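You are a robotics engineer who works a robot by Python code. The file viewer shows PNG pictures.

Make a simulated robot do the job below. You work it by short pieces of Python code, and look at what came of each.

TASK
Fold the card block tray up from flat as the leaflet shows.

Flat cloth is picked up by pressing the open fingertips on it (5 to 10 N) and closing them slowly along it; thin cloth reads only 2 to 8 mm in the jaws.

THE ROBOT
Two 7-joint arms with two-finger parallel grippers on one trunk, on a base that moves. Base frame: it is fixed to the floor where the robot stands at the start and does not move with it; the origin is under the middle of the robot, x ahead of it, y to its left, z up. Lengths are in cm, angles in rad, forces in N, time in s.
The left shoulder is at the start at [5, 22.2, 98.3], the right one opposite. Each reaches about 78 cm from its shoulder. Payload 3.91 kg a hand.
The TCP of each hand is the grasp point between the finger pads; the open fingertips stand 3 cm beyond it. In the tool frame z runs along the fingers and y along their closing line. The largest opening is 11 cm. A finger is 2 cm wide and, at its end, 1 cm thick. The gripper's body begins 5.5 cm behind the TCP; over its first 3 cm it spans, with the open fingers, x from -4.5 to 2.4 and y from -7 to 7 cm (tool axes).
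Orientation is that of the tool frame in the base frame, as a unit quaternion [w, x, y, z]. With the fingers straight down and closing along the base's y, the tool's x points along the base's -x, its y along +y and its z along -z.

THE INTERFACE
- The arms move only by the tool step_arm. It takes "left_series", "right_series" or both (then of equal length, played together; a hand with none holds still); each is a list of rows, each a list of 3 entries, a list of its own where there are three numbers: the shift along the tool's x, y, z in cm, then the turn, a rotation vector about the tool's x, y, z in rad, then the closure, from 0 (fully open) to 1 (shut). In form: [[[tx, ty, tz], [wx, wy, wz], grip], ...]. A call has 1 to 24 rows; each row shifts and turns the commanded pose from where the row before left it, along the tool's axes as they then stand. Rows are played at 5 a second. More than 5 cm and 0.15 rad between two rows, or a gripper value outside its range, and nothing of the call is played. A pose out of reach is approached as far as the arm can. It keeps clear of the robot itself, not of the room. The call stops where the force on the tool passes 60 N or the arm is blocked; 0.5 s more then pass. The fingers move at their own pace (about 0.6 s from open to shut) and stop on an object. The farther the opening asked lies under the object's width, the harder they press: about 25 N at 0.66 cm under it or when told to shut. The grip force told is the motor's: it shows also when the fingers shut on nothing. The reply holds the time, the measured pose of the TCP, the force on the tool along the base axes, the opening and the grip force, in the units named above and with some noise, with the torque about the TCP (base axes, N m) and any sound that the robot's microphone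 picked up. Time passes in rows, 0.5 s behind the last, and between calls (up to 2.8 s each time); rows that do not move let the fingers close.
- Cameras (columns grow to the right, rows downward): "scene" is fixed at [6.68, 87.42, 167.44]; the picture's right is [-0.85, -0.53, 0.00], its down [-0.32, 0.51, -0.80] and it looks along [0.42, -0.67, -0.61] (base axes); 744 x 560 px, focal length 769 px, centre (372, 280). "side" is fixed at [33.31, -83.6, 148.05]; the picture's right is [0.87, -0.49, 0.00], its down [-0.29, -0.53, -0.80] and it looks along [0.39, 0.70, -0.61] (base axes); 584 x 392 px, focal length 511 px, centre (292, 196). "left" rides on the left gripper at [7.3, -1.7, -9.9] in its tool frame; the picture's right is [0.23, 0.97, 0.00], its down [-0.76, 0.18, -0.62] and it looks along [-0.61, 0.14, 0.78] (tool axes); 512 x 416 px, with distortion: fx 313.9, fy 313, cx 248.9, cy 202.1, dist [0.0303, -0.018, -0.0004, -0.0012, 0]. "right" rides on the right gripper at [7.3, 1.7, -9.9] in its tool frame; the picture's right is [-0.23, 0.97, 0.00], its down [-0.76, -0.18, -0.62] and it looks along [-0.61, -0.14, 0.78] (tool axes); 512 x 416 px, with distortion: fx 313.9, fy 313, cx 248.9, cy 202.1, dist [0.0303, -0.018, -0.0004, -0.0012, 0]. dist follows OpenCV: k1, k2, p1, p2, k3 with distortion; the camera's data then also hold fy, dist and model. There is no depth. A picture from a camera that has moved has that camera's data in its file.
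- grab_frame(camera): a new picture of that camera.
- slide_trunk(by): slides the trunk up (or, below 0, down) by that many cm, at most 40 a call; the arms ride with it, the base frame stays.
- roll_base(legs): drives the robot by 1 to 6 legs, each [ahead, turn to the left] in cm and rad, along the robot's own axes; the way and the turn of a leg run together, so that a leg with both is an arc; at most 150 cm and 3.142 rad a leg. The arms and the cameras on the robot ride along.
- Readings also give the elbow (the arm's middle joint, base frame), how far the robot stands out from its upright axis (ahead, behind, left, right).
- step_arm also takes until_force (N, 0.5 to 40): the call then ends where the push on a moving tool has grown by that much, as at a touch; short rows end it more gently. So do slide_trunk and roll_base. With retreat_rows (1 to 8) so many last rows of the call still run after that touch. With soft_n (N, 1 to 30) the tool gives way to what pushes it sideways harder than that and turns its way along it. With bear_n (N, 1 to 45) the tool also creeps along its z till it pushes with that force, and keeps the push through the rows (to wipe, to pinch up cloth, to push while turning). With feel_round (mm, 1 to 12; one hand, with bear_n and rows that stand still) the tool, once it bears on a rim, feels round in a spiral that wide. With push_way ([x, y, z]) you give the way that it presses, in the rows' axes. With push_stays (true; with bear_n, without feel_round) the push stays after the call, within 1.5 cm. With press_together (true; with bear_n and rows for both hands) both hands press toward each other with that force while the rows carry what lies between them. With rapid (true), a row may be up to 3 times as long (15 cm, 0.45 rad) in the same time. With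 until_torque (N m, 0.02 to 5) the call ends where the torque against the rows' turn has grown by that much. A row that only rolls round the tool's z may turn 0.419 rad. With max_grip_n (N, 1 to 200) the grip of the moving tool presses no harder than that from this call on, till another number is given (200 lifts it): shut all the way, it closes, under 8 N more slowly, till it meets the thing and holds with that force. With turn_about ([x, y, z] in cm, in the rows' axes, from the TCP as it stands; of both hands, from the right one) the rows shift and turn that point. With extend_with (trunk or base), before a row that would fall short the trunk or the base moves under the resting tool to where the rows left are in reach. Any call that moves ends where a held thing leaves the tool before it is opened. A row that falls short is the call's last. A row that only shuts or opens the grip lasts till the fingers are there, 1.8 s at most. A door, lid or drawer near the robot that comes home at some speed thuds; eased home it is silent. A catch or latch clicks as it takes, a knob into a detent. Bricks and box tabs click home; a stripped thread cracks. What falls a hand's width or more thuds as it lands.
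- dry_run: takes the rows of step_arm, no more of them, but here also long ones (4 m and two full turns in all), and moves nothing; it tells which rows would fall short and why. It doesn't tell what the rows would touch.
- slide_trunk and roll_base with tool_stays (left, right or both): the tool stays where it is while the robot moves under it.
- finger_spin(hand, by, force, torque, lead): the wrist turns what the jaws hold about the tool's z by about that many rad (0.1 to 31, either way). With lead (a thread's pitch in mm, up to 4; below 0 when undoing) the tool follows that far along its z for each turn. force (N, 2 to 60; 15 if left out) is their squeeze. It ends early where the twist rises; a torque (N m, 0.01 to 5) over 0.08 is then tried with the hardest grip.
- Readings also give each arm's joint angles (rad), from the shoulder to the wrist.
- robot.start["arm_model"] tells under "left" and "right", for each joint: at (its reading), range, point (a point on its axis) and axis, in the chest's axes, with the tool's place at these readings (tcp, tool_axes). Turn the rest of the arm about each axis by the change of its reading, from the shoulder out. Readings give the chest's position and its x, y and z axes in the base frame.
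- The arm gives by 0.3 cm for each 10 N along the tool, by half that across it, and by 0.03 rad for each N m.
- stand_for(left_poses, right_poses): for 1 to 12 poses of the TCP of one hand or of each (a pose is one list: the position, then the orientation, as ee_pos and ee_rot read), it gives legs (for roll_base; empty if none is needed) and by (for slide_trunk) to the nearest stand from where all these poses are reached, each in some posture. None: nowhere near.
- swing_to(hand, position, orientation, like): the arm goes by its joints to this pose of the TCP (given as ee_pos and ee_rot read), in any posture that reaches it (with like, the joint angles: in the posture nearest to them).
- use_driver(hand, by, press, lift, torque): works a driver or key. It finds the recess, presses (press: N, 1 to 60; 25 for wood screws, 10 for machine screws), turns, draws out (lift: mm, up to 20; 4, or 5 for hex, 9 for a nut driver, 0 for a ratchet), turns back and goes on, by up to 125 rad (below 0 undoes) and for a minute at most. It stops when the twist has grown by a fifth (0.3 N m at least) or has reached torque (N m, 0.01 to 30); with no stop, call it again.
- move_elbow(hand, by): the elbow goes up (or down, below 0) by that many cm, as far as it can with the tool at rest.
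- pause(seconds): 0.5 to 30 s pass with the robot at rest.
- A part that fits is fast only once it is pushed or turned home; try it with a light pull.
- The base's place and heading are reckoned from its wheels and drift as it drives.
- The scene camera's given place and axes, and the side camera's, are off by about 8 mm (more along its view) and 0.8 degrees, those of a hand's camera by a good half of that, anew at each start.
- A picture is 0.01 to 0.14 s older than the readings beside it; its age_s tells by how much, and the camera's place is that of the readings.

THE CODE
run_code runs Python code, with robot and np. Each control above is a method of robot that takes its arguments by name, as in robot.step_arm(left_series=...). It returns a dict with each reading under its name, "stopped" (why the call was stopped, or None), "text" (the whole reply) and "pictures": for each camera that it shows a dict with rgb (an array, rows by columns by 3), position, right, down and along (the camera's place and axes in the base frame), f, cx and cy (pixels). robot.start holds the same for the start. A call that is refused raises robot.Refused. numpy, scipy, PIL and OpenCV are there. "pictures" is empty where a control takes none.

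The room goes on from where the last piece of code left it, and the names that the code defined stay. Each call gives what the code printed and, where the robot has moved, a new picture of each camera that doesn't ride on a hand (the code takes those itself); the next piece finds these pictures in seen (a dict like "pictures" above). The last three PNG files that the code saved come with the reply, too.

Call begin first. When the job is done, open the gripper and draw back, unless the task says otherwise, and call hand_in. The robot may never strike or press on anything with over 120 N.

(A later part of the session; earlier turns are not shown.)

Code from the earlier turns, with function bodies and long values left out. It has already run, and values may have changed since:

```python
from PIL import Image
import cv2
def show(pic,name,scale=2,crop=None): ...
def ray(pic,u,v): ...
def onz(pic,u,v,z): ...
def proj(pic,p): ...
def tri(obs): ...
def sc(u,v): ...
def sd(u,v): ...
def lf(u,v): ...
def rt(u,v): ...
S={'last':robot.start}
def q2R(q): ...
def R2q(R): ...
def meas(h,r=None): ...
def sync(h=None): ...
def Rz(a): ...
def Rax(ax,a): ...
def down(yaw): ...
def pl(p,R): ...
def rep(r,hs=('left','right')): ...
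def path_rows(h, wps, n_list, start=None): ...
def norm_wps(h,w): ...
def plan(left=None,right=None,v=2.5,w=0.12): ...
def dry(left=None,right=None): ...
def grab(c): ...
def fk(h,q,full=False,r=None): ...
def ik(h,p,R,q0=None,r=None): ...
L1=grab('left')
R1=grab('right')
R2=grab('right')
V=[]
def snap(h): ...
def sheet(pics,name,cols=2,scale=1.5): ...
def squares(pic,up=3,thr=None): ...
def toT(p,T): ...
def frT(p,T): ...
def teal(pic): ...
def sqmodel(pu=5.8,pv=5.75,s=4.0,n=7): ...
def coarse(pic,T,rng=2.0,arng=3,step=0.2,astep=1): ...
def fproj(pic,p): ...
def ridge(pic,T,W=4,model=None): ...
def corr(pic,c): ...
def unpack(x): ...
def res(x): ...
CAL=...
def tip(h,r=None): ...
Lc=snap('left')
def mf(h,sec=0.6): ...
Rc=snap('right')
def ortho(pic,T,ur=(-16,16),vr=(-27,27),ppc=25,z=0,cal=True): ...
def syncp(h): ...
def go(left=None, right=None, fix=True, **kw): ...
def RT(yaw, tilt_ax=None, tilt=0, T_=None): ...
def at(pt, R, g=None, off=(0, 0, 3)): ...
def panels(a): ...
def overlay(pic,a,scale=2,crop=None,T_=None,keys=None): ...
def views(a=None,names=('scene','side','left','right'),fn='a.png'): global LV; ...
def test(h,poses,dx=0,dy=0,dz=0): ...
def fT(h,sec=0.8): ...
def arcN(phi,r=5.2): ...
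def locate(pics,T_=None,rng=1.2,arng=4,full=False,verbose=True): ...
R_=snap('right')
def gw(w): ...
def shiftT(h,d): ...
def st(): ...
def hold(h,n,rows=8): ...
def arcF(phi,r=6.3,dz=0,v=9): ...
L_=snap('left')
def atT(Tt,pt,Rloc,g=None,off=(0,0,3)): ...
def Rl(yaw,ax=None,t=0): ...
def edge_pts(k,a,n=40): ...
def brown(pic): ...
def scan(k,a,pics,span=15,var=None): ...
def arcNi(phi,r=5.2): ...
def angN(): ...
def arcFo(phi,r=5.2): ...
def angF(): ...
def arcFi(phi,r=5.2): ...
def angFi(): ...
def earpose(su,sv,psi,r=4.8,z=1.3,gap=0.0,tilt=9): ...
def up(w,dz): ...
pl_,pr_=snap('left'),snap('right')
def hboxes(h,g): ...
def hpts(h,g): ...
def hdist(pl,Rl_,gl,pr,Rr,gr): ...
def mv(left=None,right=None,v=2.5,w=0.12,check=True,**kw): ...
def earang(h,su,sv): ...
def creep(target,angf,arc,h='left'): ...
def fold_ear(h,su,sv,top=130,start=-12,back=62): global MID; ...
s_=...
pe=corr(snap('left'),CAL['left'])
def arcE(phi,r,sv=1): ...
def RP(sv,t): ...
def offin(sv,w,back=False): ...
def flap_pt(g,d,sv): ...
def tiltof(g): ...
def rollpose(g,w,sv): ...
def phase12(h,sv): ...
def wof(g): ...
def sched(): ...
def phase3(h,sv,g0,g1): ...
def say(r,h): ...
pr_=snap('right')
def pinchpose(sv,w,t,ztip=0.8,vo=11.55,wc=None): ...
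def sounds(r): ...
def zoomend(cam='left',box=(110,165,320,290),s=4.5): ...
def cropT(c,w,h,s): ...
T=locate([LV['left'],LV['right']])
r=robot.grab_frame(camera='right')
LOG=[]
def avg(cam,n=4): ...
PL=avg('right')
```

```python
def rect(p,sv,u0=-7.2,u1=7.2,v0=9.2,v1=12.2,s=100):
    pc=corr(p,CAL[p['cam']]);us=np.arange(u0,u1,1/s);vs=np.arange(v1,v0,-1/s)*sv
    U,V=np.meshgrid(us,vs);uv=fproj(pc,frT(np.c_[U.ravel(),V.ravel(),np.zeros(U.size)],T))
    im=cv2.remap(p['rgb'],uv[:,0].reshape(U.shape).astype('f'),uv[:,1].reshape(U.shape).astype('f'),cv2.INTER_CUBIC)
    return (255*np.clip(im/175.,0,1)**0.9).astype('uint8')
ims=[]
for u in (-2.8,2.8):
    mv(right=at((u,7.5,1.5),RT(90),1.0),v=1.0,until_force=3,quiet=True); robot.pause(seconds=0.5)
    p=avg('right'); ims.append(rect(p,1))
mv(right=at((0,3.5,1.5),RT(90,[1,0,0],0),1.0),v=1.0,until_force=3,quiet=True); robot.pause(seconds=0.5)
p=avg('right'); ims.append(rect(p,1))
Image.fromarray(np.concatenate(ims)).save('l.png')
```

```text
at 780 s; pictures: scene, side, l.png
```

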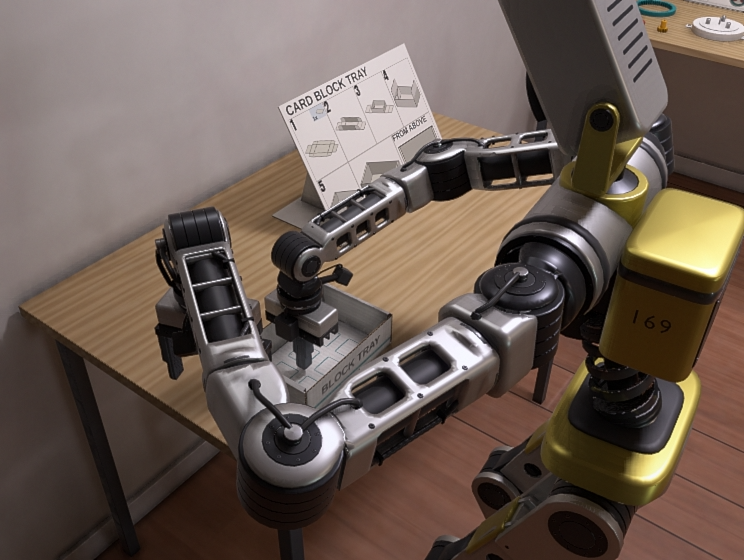

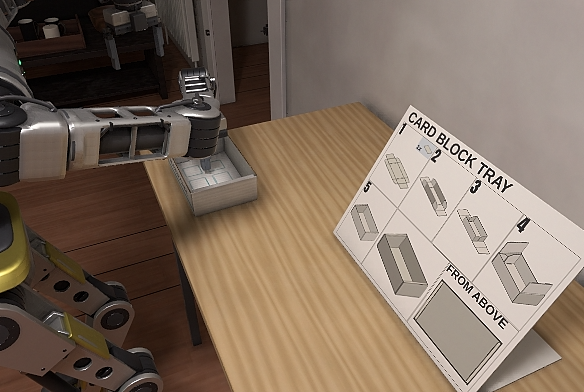

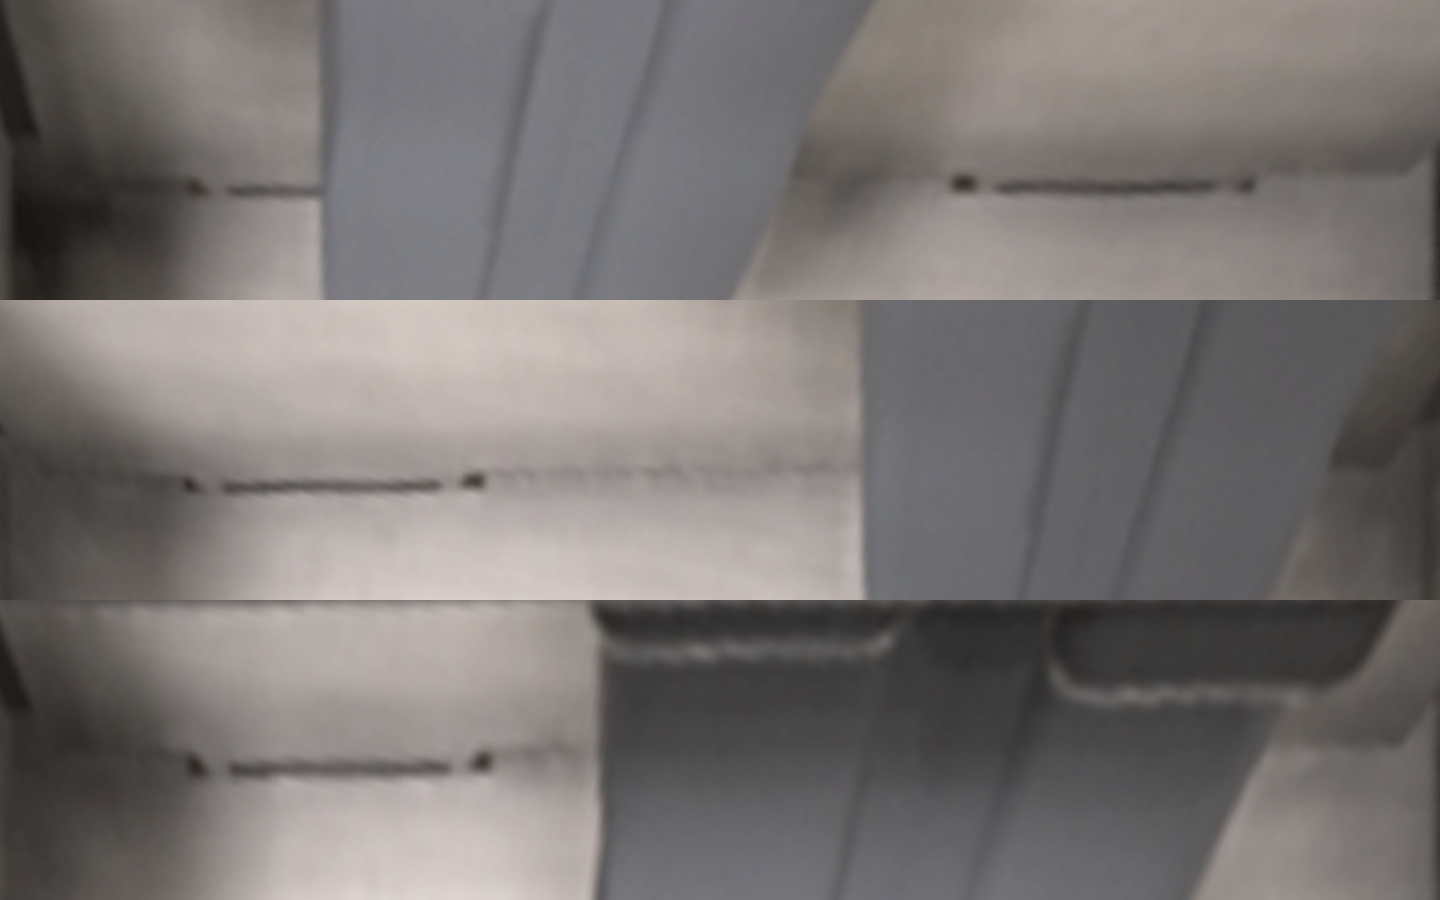

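```python
def walk(o,path,out,d=0):
    if isinstance(o,dict):
        if 'rgb' in o: out.append((path,o)); return
        if d<2:
            for k,v in list(o.items()): walk(v,path+'[%r]'%k,out,d+1)
    elif isinstance(o,(list,tuple)) and d<2 and len(o)<30:
        for i,v in enumerate(o): walk(v,path+'[%d]'%i,out,d+1)
out=[]
for k,v in list(globals().items()):
    if not k.startswith('__') and k not in('out',): walk(v,k,out)
for k,p in out: print(k,p.get('cam'),np.round(p['position'],1),np.round(p['along'],2))
import os,glob
print(glob.glob('*.png'),os.getcwd())
```

```text
seen['scene'] None [  6.7  87.4 167.4] [ 0.42 -0.67 -0.61]
seen['side'] None [ 33.3 -83.6 148. ] [ 0.39  0.7  -0.61]
P['scene'] None [  6.7  87.4 167.4] [ 0.42 -0.67 -0.61]
P['right'] None [ 31.6  -9.  118.4] [ 0.61 -0.14 -0.78]
P['left'] None [ 27.9  17.7 113.9] [ 0.61  0.14 -0.78]
P['side'] None [ 33.3 -83.6 148. ] [ 0.39  0.7  -0.61]
p right [61.8  8.5 92.8] [ 0.18  0.59 -0.78]
r['pictures']['right'] None [ 60.7  -9.5 107. ] [ 0.18  0.66 -0.73]
L1 None [ 49.2  22.4 113.8] [ 0.61  0.15 -0.78]
R1 None [ 53.1  -4.2 118.5] [ 0.61 -0.13 -0.78]
R2 None [ 48.4 -35.2 106.7] [ 0.95 -0.23 -0.21]
V[0] right [ 48.3   2.7 109.2] [ 0.62  0.02 -0.79]
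V[1] right [ 60.2  -9.5 107.9] [ 0.13  0.61 -0.78]
V[2] right [ 74.4  -0.  106.8] [-0.38  0.5  -0.78]
V[3] right [ 56.6   0.6 100. ] [ 0.42  0.46 -0.78]
V[4] left [ 46.8  10.2 108.7] [ 0.61  0.14 -0.78]
V[5] left [ 56.4  25.6 107.7] [ 0.29 -0.55 -0.78]
V[6] left [ 71.4  20.6 106.9] [-0.29 -0.55 -0.78]
V[7] left [54.6 16.1 99.9] [ 0.53 -0.33 -0.78]
allv[0] right [ 48.3   2.7 109.2] [ 0.62  0.02 -0.79]
allv[1] right [ 60.2  -9.5 107.9] [ 0.13  0.61 -0.78]
allv[2] right [ 74.4  -0.  106.8] [-0.38  0.5  -0.78]
allv[3] right [ 56.6   0.6 100. ] [ 0.42  0.46 -0.78]
allv[4] left [ 46.8  10.2 108.7] [ 0.61  0.14 -0.78]
allv[5] left [ 56.4  25.6 107.7] [ 0.29 -0.55 -0.78]
allv[6] left [ 71.4  20.6 106.9] [-0.29 -0.55 -0.78]
allv[7] left [54.6 16.1 99.9] [ 0.53 -0.33 -0.78]
allv[8] scene [  6.7  87.4 167.4] [ 0.42 -0.67 -0.61]
allv[9] side [ 33.3 -83.6 148. ] [ 0.39  0.7  -0.61]
Lc left [58.6 19.4 91.2] [ 0.3  -0.55 -0.78]
Rc right [64.  -2.2 91.1] [-0.02  0.63 -0.78]
LV['left'] left [ 63.8  35.  107.5] [ 0.1  -0.68 -0.73]
LV['right'] right [ 60.7  -9.5 107. ] [ 0.18  0.66 -0.73]
ps scene [  6.1  87.6 167.4] [ 0.42 -0.67 -0.61]
L_ left [50.3 12.3 99.9] [ 0.39 -0.51 -0.77]
R_ right [75.   6.8 92.5] [-0.62 -0.02 -0.78]
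pr left [51.3 12.1 91.8] [ 0.4  -0.5  -0.77]
MID right [59.2 -4.6 91.6] [ 0.13  0.69 -0.71]
pl_ left [ 70.5  29.  104.9] [-0.21 -0.59 -0.78]
pr_ right [61.2  0.8 93.8] [ 0.2   0.8  -0.56]
s_ right [ 60.5  -5.2 101.3] [ 0.19  0.59 -0.78]
pe left [ 63.8  35.7 100.5] [ 0.12 -0.61 -0.79]
PL right [62.2 12.4 92.7] [ 0.18  0.59 -0.78]
['a.png', 'c.png', 'l.png', 'z.png', 'b.png'] /workdir/runs/start0
at 780 s; pictures: none, as the robot has not moved
```

```python
show(R2,'a.png',3)
sheet([V[1],V[5],Lc,Rc,pe,s_],'b.png',3,1.2)
```

```text
at 780 s; pictures: a.png, b.png
```

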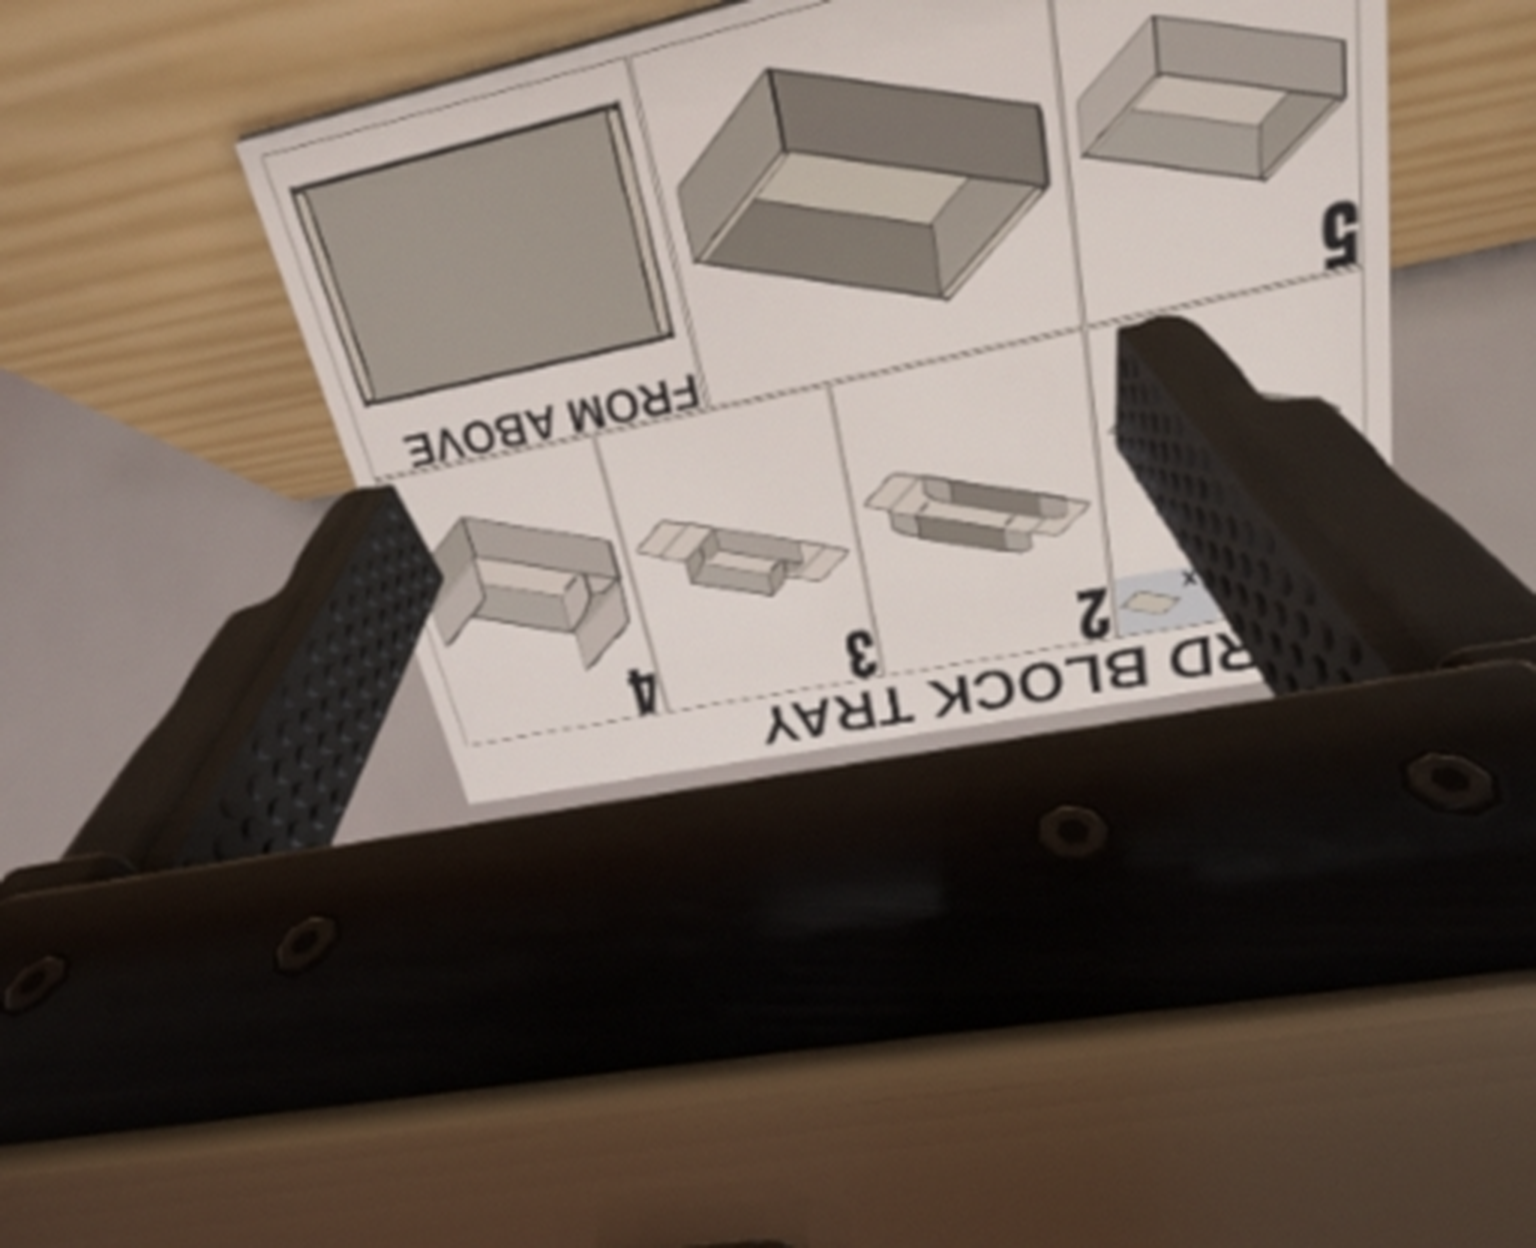

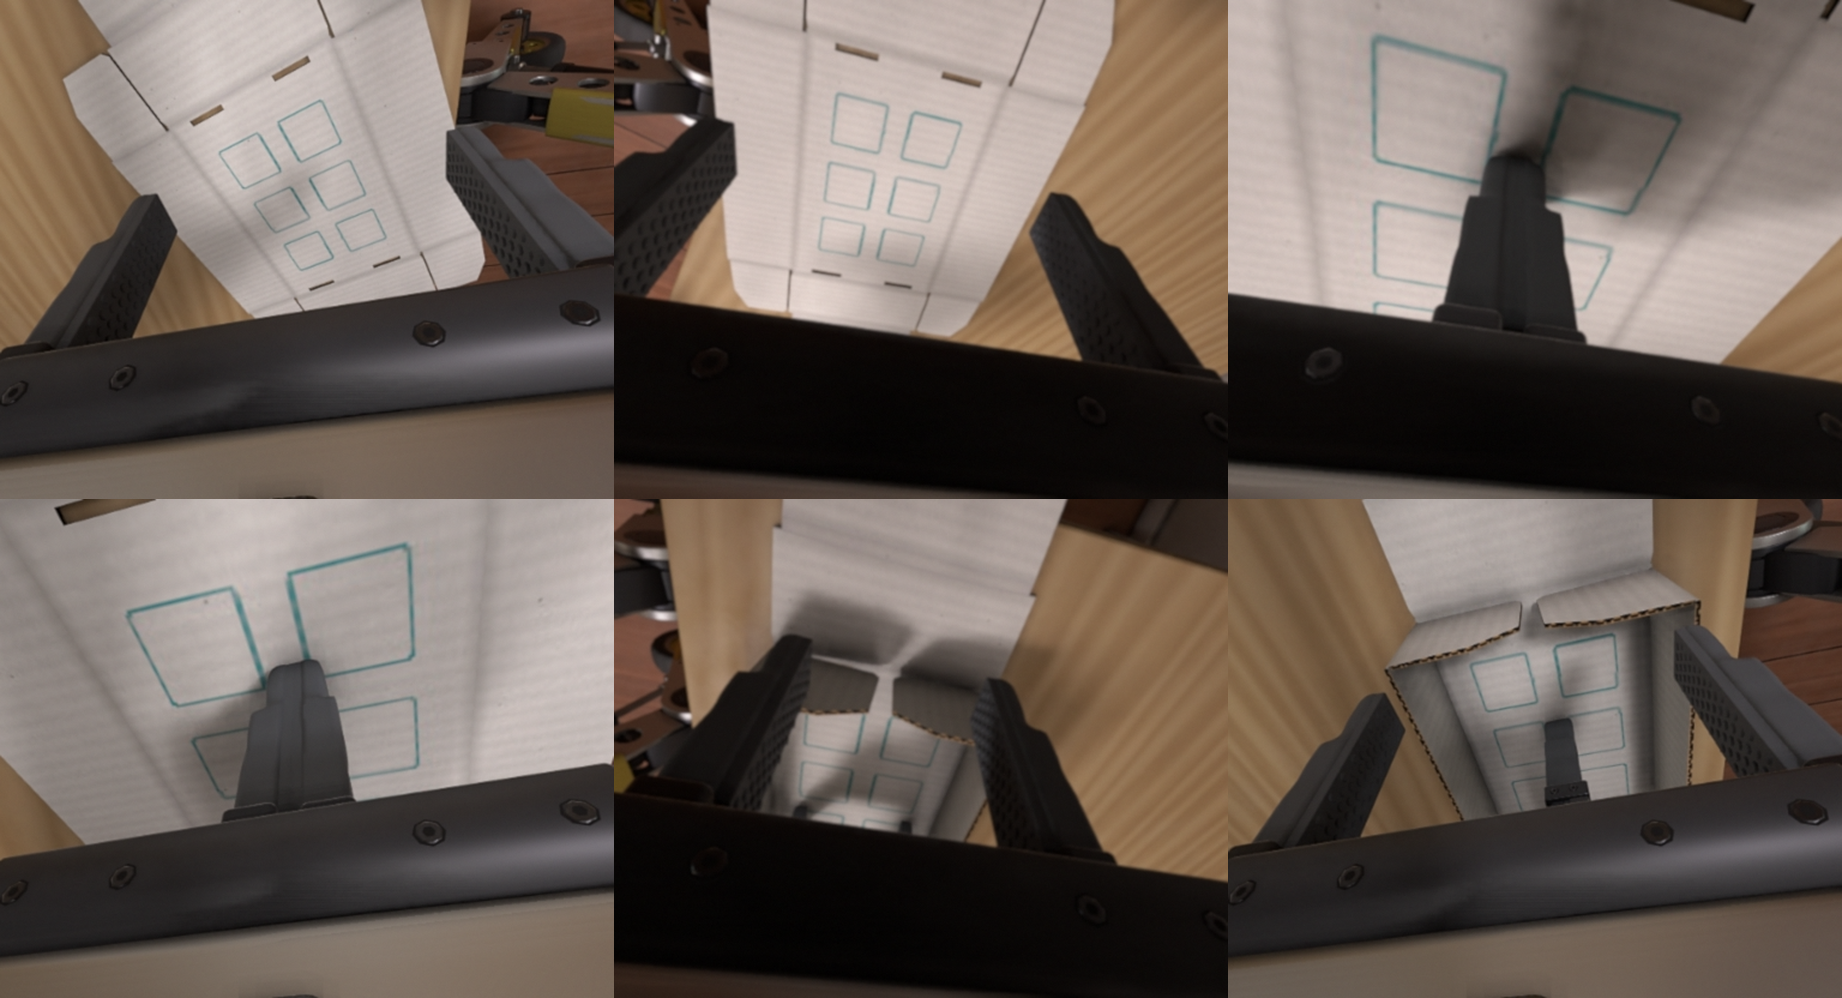

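```python
sheet([V[0],V[4],L1,R1,pr_,pl_,MID,L_,R_],'b.png',3,1.2)
T0=np.array([63.2,9.0,78.27,15.1])
def rect0(p,u0,u1,v0,v1,Tt,z=0,s=80):
    pc=corr(p,CAL[p.get('cam') or 'right']);us=np.arange(u0,u1,1/s);vs=np.arange(v1,v0,-1/s)
    U,Vv=np.meshgrid(us,vs);uv=fproj(pc,frT(np.c_[U.ravel(),Vv.ravel(),np.full(U.size,z)],Tt))
    return cv2.remap(p['rgb'],uv[:,0].reshape(U.shape).astype('f'),uv[:,1].reshape(U.shape).astype('f'),cv2.INTER_CUBIC)
Image.fromarray(np.concatenate([rect0(V[1],-7.2,7.2,-12.2,-9.2,T0,s=100)[::-1],rect0(V[1],-7.2,7.2,9.2,12.2,T0,s=100),rect0(V[5],-7.2,7.2,9.2,12.2,T0,s=100),rect0(V[3],-7.2,7.2,9.2,12.2,T0,s=100)])).save('a.png')
```

```text
at 780 s; pictures: b.png, a.png
```

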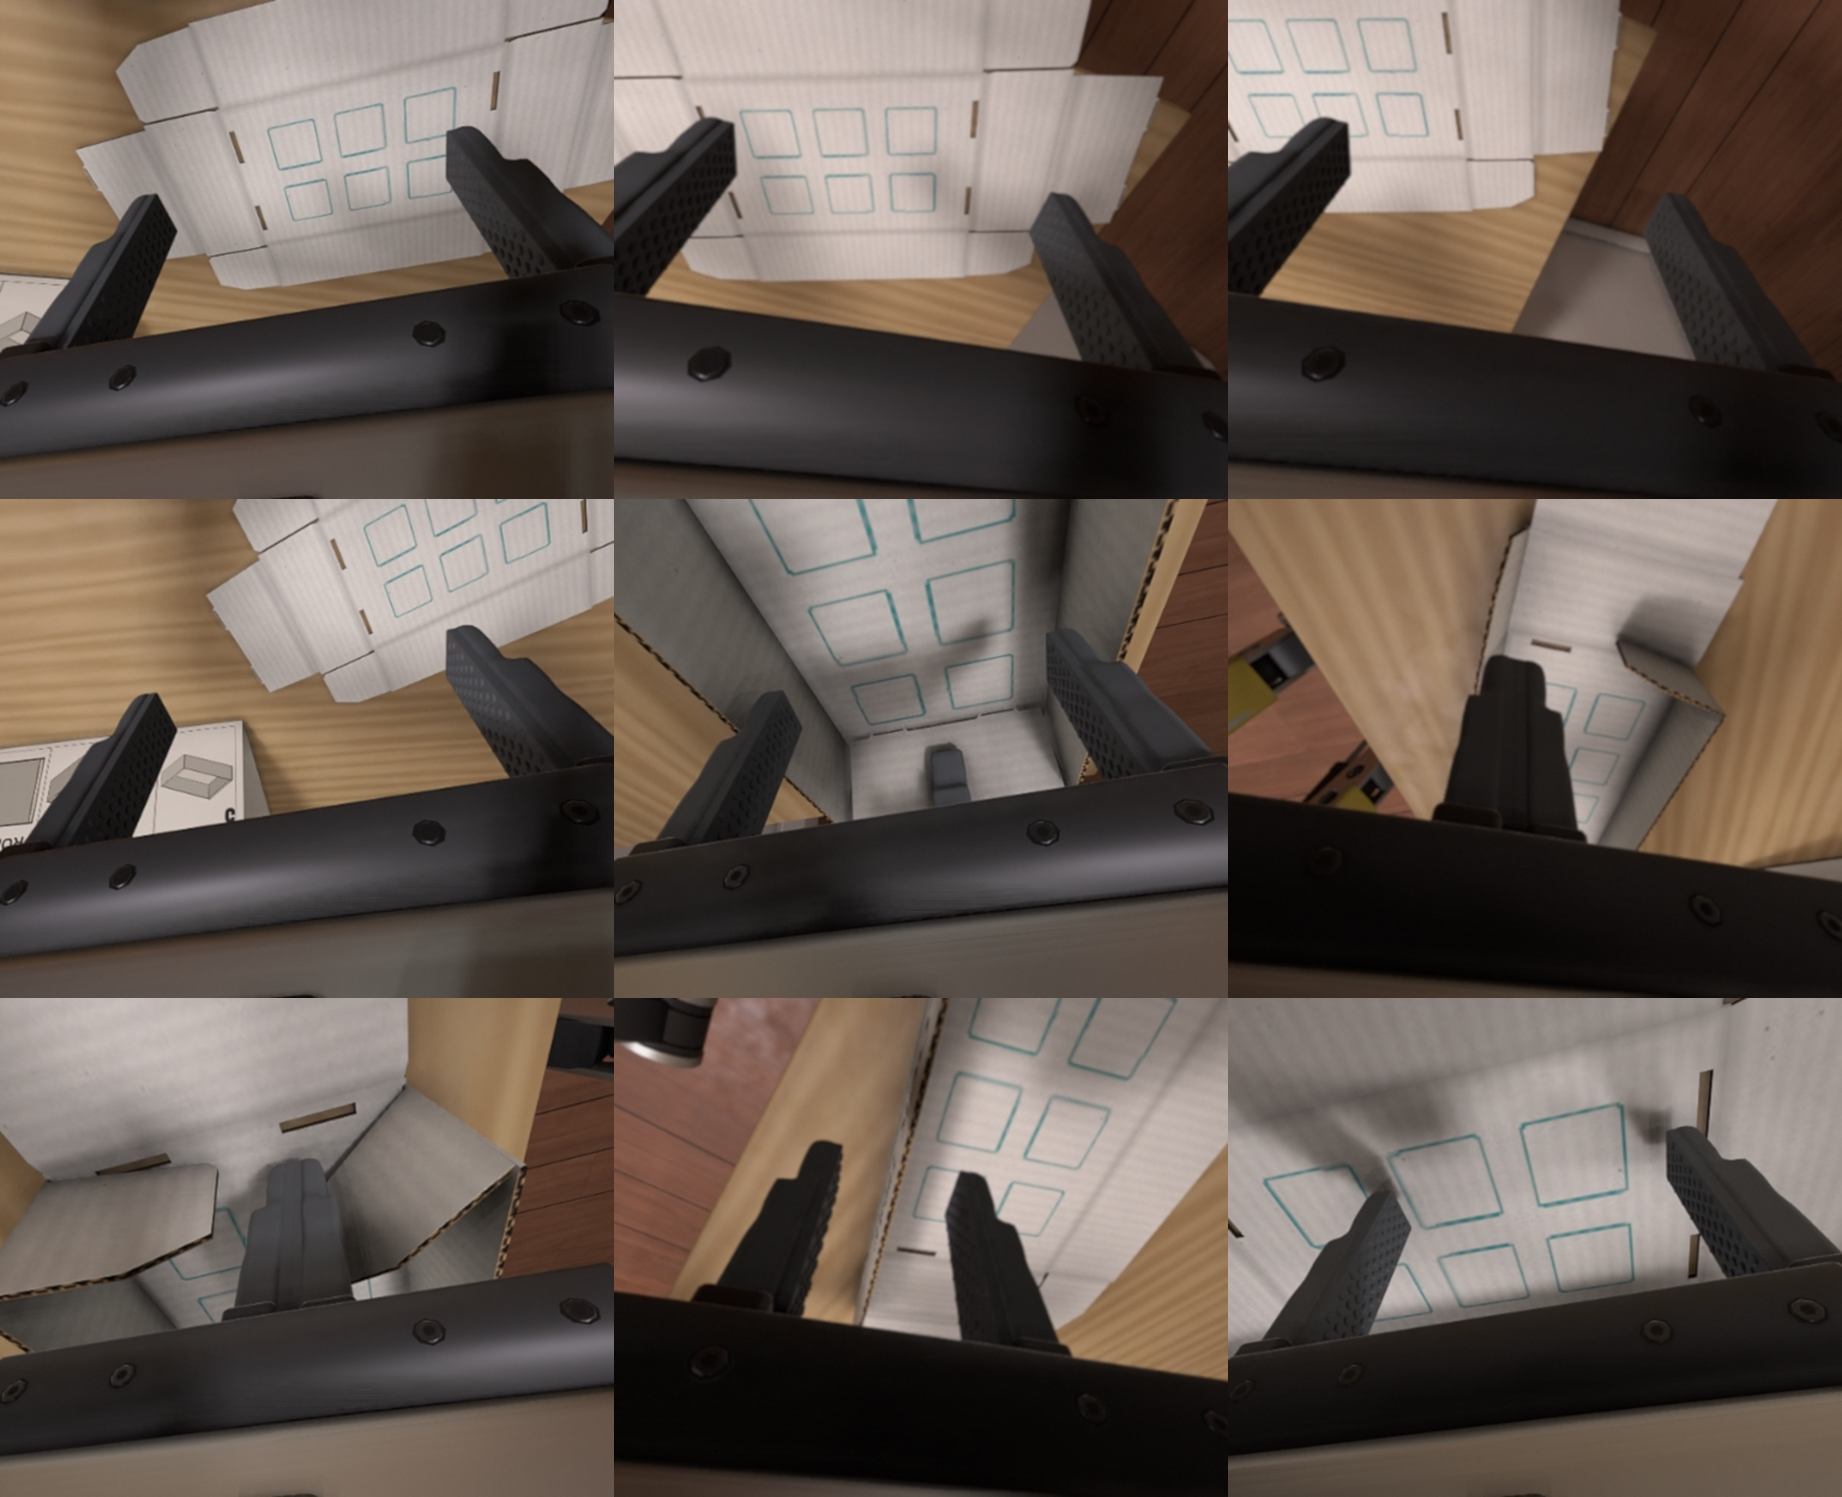

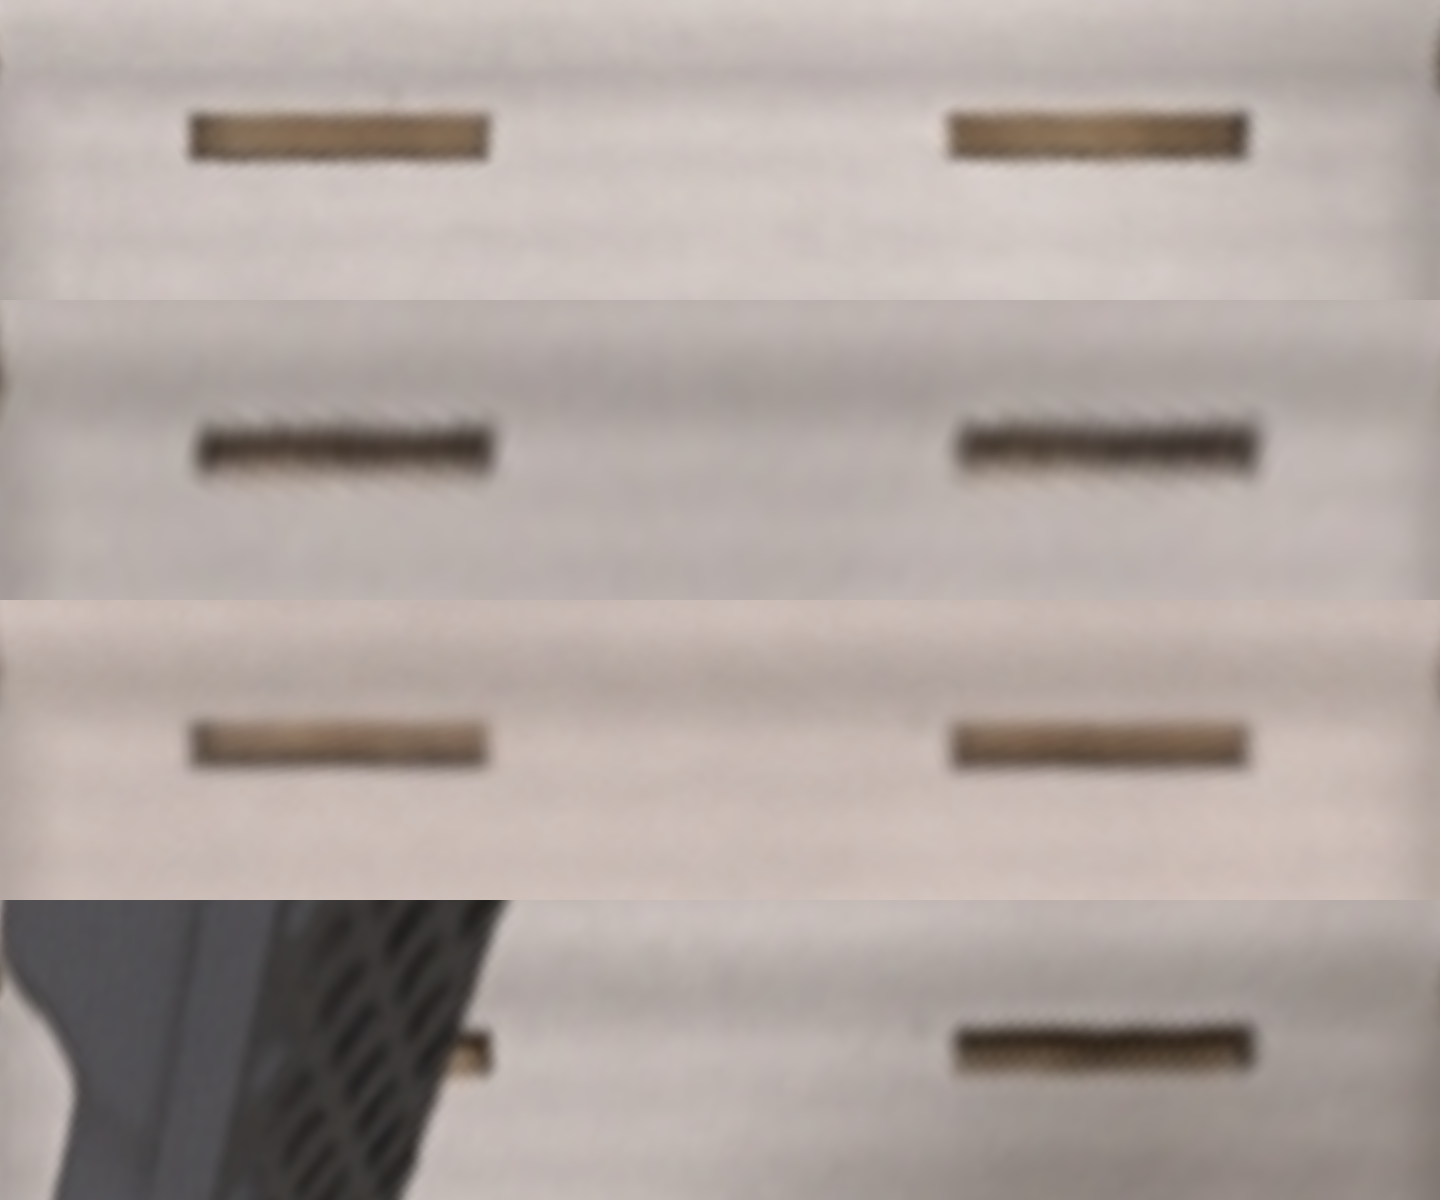

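```python
a=rect0(V[5],-7.2,0,7.0,12.0,T0,s=100); b=rect0(PL,-7.2,0,7.0,12.0,T,s=100)
c=rect0(V[0],-7.2,7.2,-26,-23,T0,s=100)[::-1]; d=rect0(V[4],-7.2,7.2,23,26,T0,s=100)
e=rect0(pr_,-7.2,7.2,8.5,11.5,T,s=100)
Image.fromarray(np.concatenate([np.concatenate([a,b],1),c,d,e])).save('a.png')
for nm,im in (('flat',a),('now',b)):
    g=im[:,310:410].astype(float).mean((1,2)); vs=12-np.arange(len(g))/100
    print(nm,[(round(float(v),2),int(x)) for v,x in zip(vs[80:200:5],g[80:200:5])])
    i=np.argmin(im[280:450,450:550,0].astype(float).mean(1))+280; print('square edge',vs[i])
show(pr_,'b.png',5,(180,150,380,230))
```

```text
flat [(11.2, 170), (11.15, 171), (11.1, 170), (11.05, 163), (11.0, 150), (10.95, 134), (10.9, 120), (10.85, 111), (10.8, 106), (10.75, 100), (10.7, 92), (10.65, 87), (10.6, 96), (10.55, 120), (10.5, 150), (10.45, 172), (10.4, 184), (10.35, 189), (10.3, 189), (10.25, 189), (10.2, 189), (10.15, 190), (10.1, 190), (10.05, 191)]
square edge 7.68
now [(11.2, 104), (11.15, 104), (11.1, 104), (11.05, 104), (11.0, 103), (10.95, 102), (10.9, 101), (10.85, 99), (10.8, 97), (10.75, 93), (10.7, 91), (10.65, 89), (10.6, 89), (10.55, 88), (10.5, 88), (10.45, 88), (10.4, 88), (10.35, 86), (10.3, 73), (10.25, 57), (10.2, 65), (10.15, 88), (10.1, 99), (10.05, 101)]
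square edge 9.2
at 780 s; pictures: a.png, b.png
```

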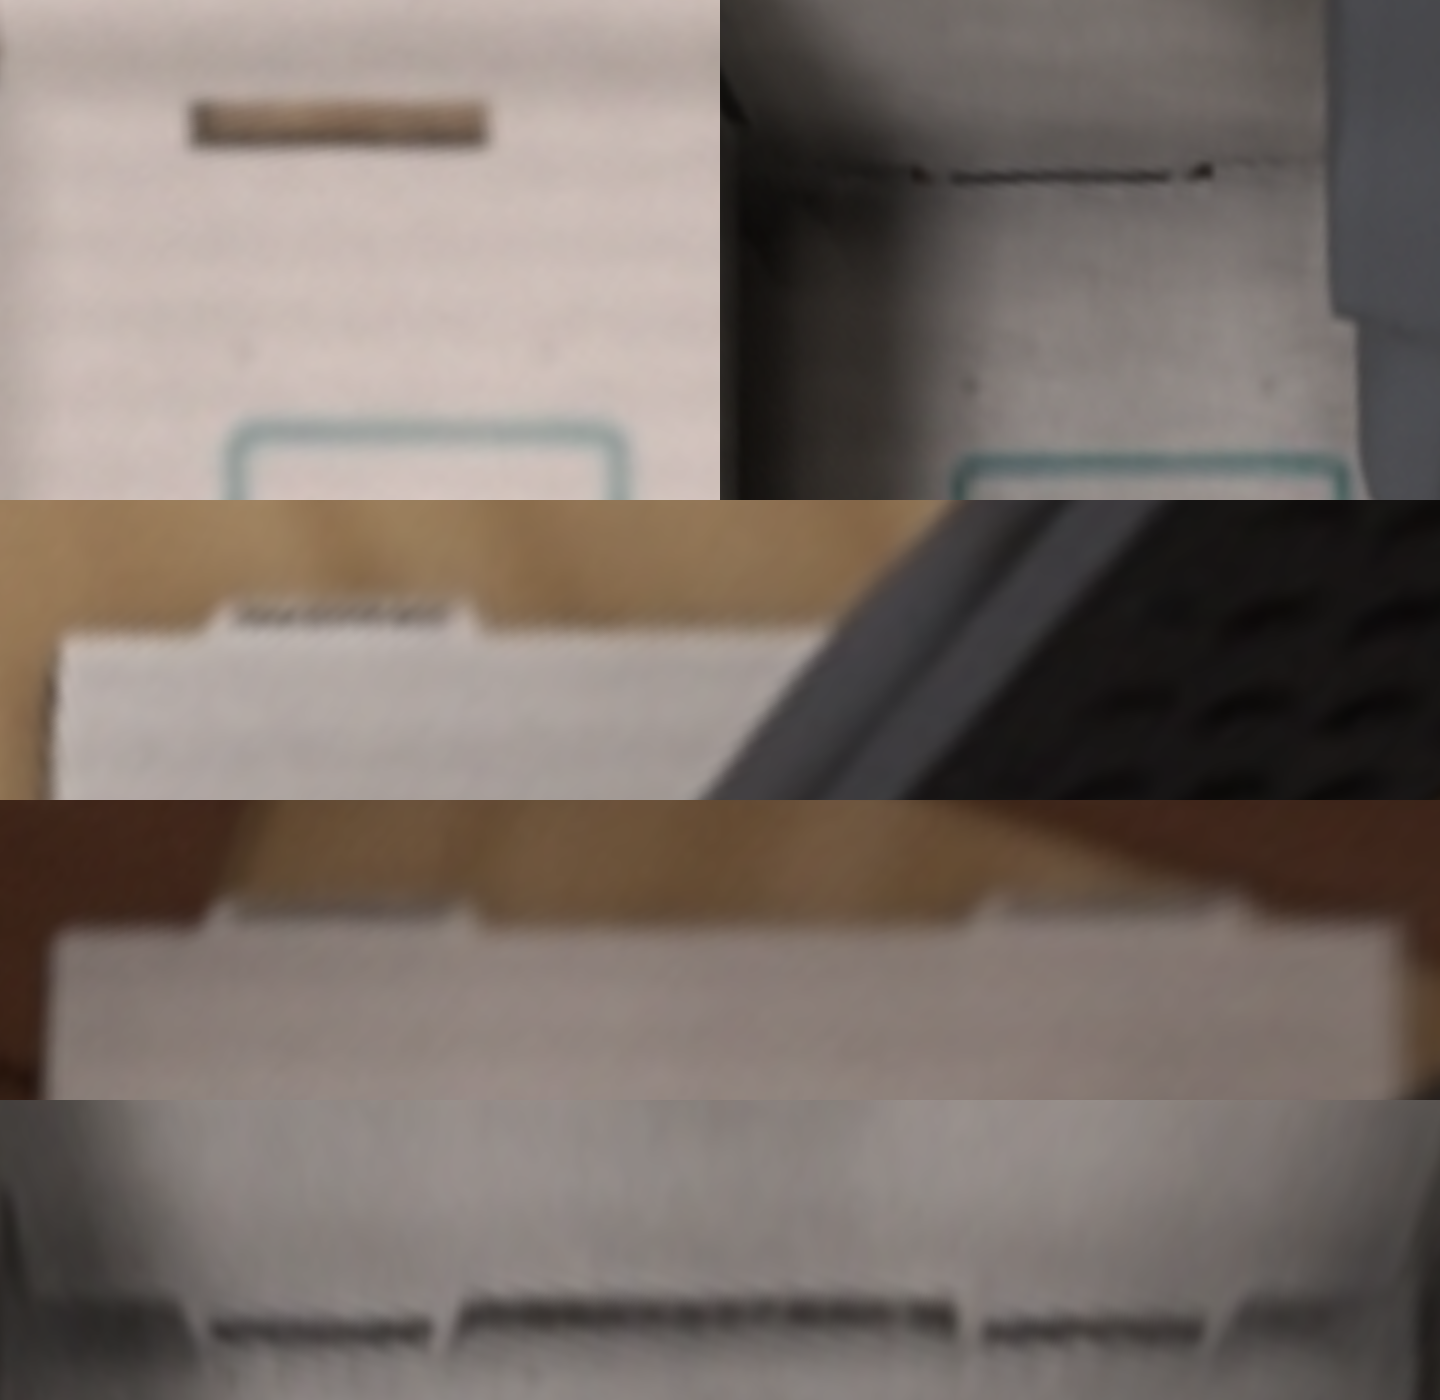

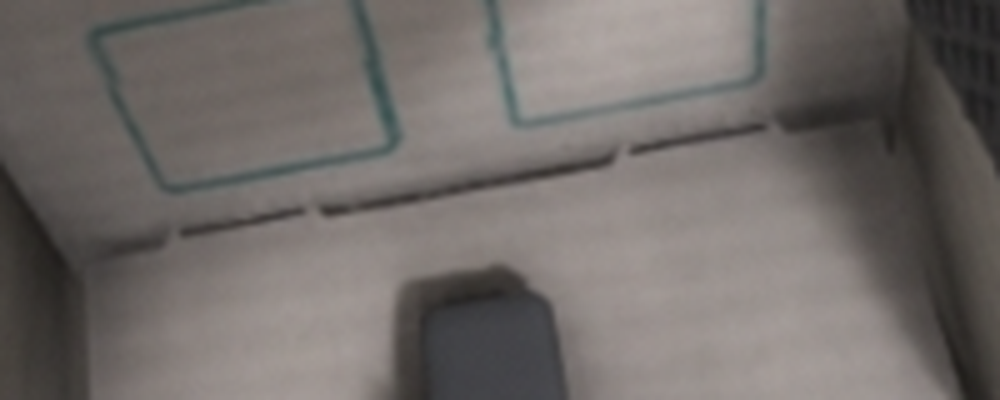

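```python
def campos(p): return Rz(T[3]).T@(np.array(corr(p,CAL[p['cam']])['position'])-T[:3])
VA=[]
def look(pt,R):
    mv(right=at(pt,R,1.0),v=1.5,until_force=3,quiet=True); robot.pause(seconds=0.5)
    p=avg('right',6); VA.append(p); c=campos(p); print('cam',c,'angle',np.degrees(np.arctan2(10.5-c[1],c[2])))
look((1,8.5,1.2),RT(90,[1,0,0],-12))
look((1,8.5,1.2),RT(90))
look((1.5,6.5,1.2),RT(90,[1,0,0],15))
look((2,5.5,1.5),RT(90,[1,0,0],28))
ims=[np.clip(rect0(p,-7,-1,9.6,11.4,T,s=200)*1.7,0,255).astype('uint8') for p in VA]
Image.fromarray(np.concatenate(ims)).save('a.png'); show(VA[-1],'b.png',2.5)
```

```text
Traceback (most recent call last):
  File "code89", line 6, in <module>
    look((1,8.5,1.2),RT(90,[1,0,0],-12))
    ~~~~^^^^^^^^^^^^^^^^^^^^^^^^^^^^^^^^
  File "code89", line 4, in look
    mv(right=at(pt,R,1.0),v=1.5,until_force=3,quiet=True); robot.pause(seconds=0.5)
    ~~^^^^^^^^^^^^^^^^^^^^^^^^^^^^^^^^^^^^^^^^^^^^^^^^^^^
  File "code42", line 26, in mv
    if 'every row is in reach' not in t: raise RuntimeError(t)
                                         ^^^^^^^^^^^^^^^^^^^^^
RuntimeError: right hand would fall short: row 1 (row 1: joint 2 at its end (1 is at the shoulder); short by 2.4 cm and 0.087 rad; no clear posture reaches the last pose from here; it does with the tool turned by [0.524, -0.035, 0.0] rad about the base axes; with extend_with the robot looks for a place from which the rows are in reach)
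at 780 s; pictures: scene, side
```

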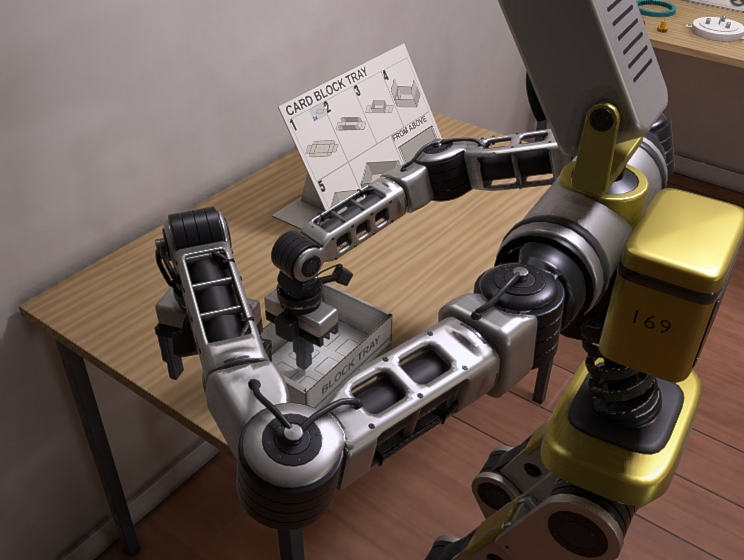

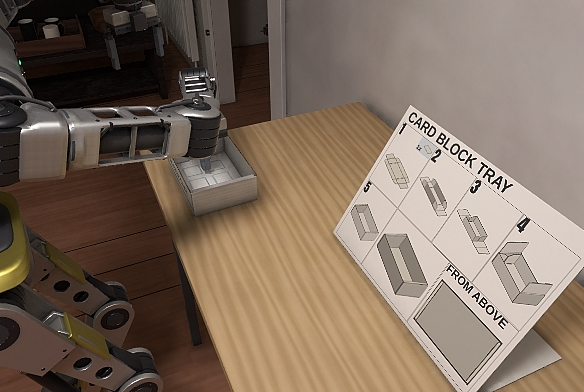

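```python
VA=[]
look((1,8.3,1.2),RT(90))
look((1.5,7.0,1.2),RT(90,[1,0,0],13))
look((2,6.0,1.5),RT(90,[1,0,0],26))
ims=[np.clip(rect0(p,-7,-1,9.6,11.4,T,s=200)*1.7,0,255).astype('uint8') for p in VA]
Image.fromarray(np.concatenate(ims)).save('a.png'); show(VA[-1],'b.png',2.5)
```

```text
cam [-0.82  0.78 14.08] angle 34.62569397343381
cam [-0.31 -3.35 12.43] angle 48.0873732086936
  !! dev right [-0.16 -0.03  0.27] 0.009
cam [ 0.31 -6.66 10.16] angle 59.35667454892603
at 786 s; pictures: scene, side, a.png, b.png
```

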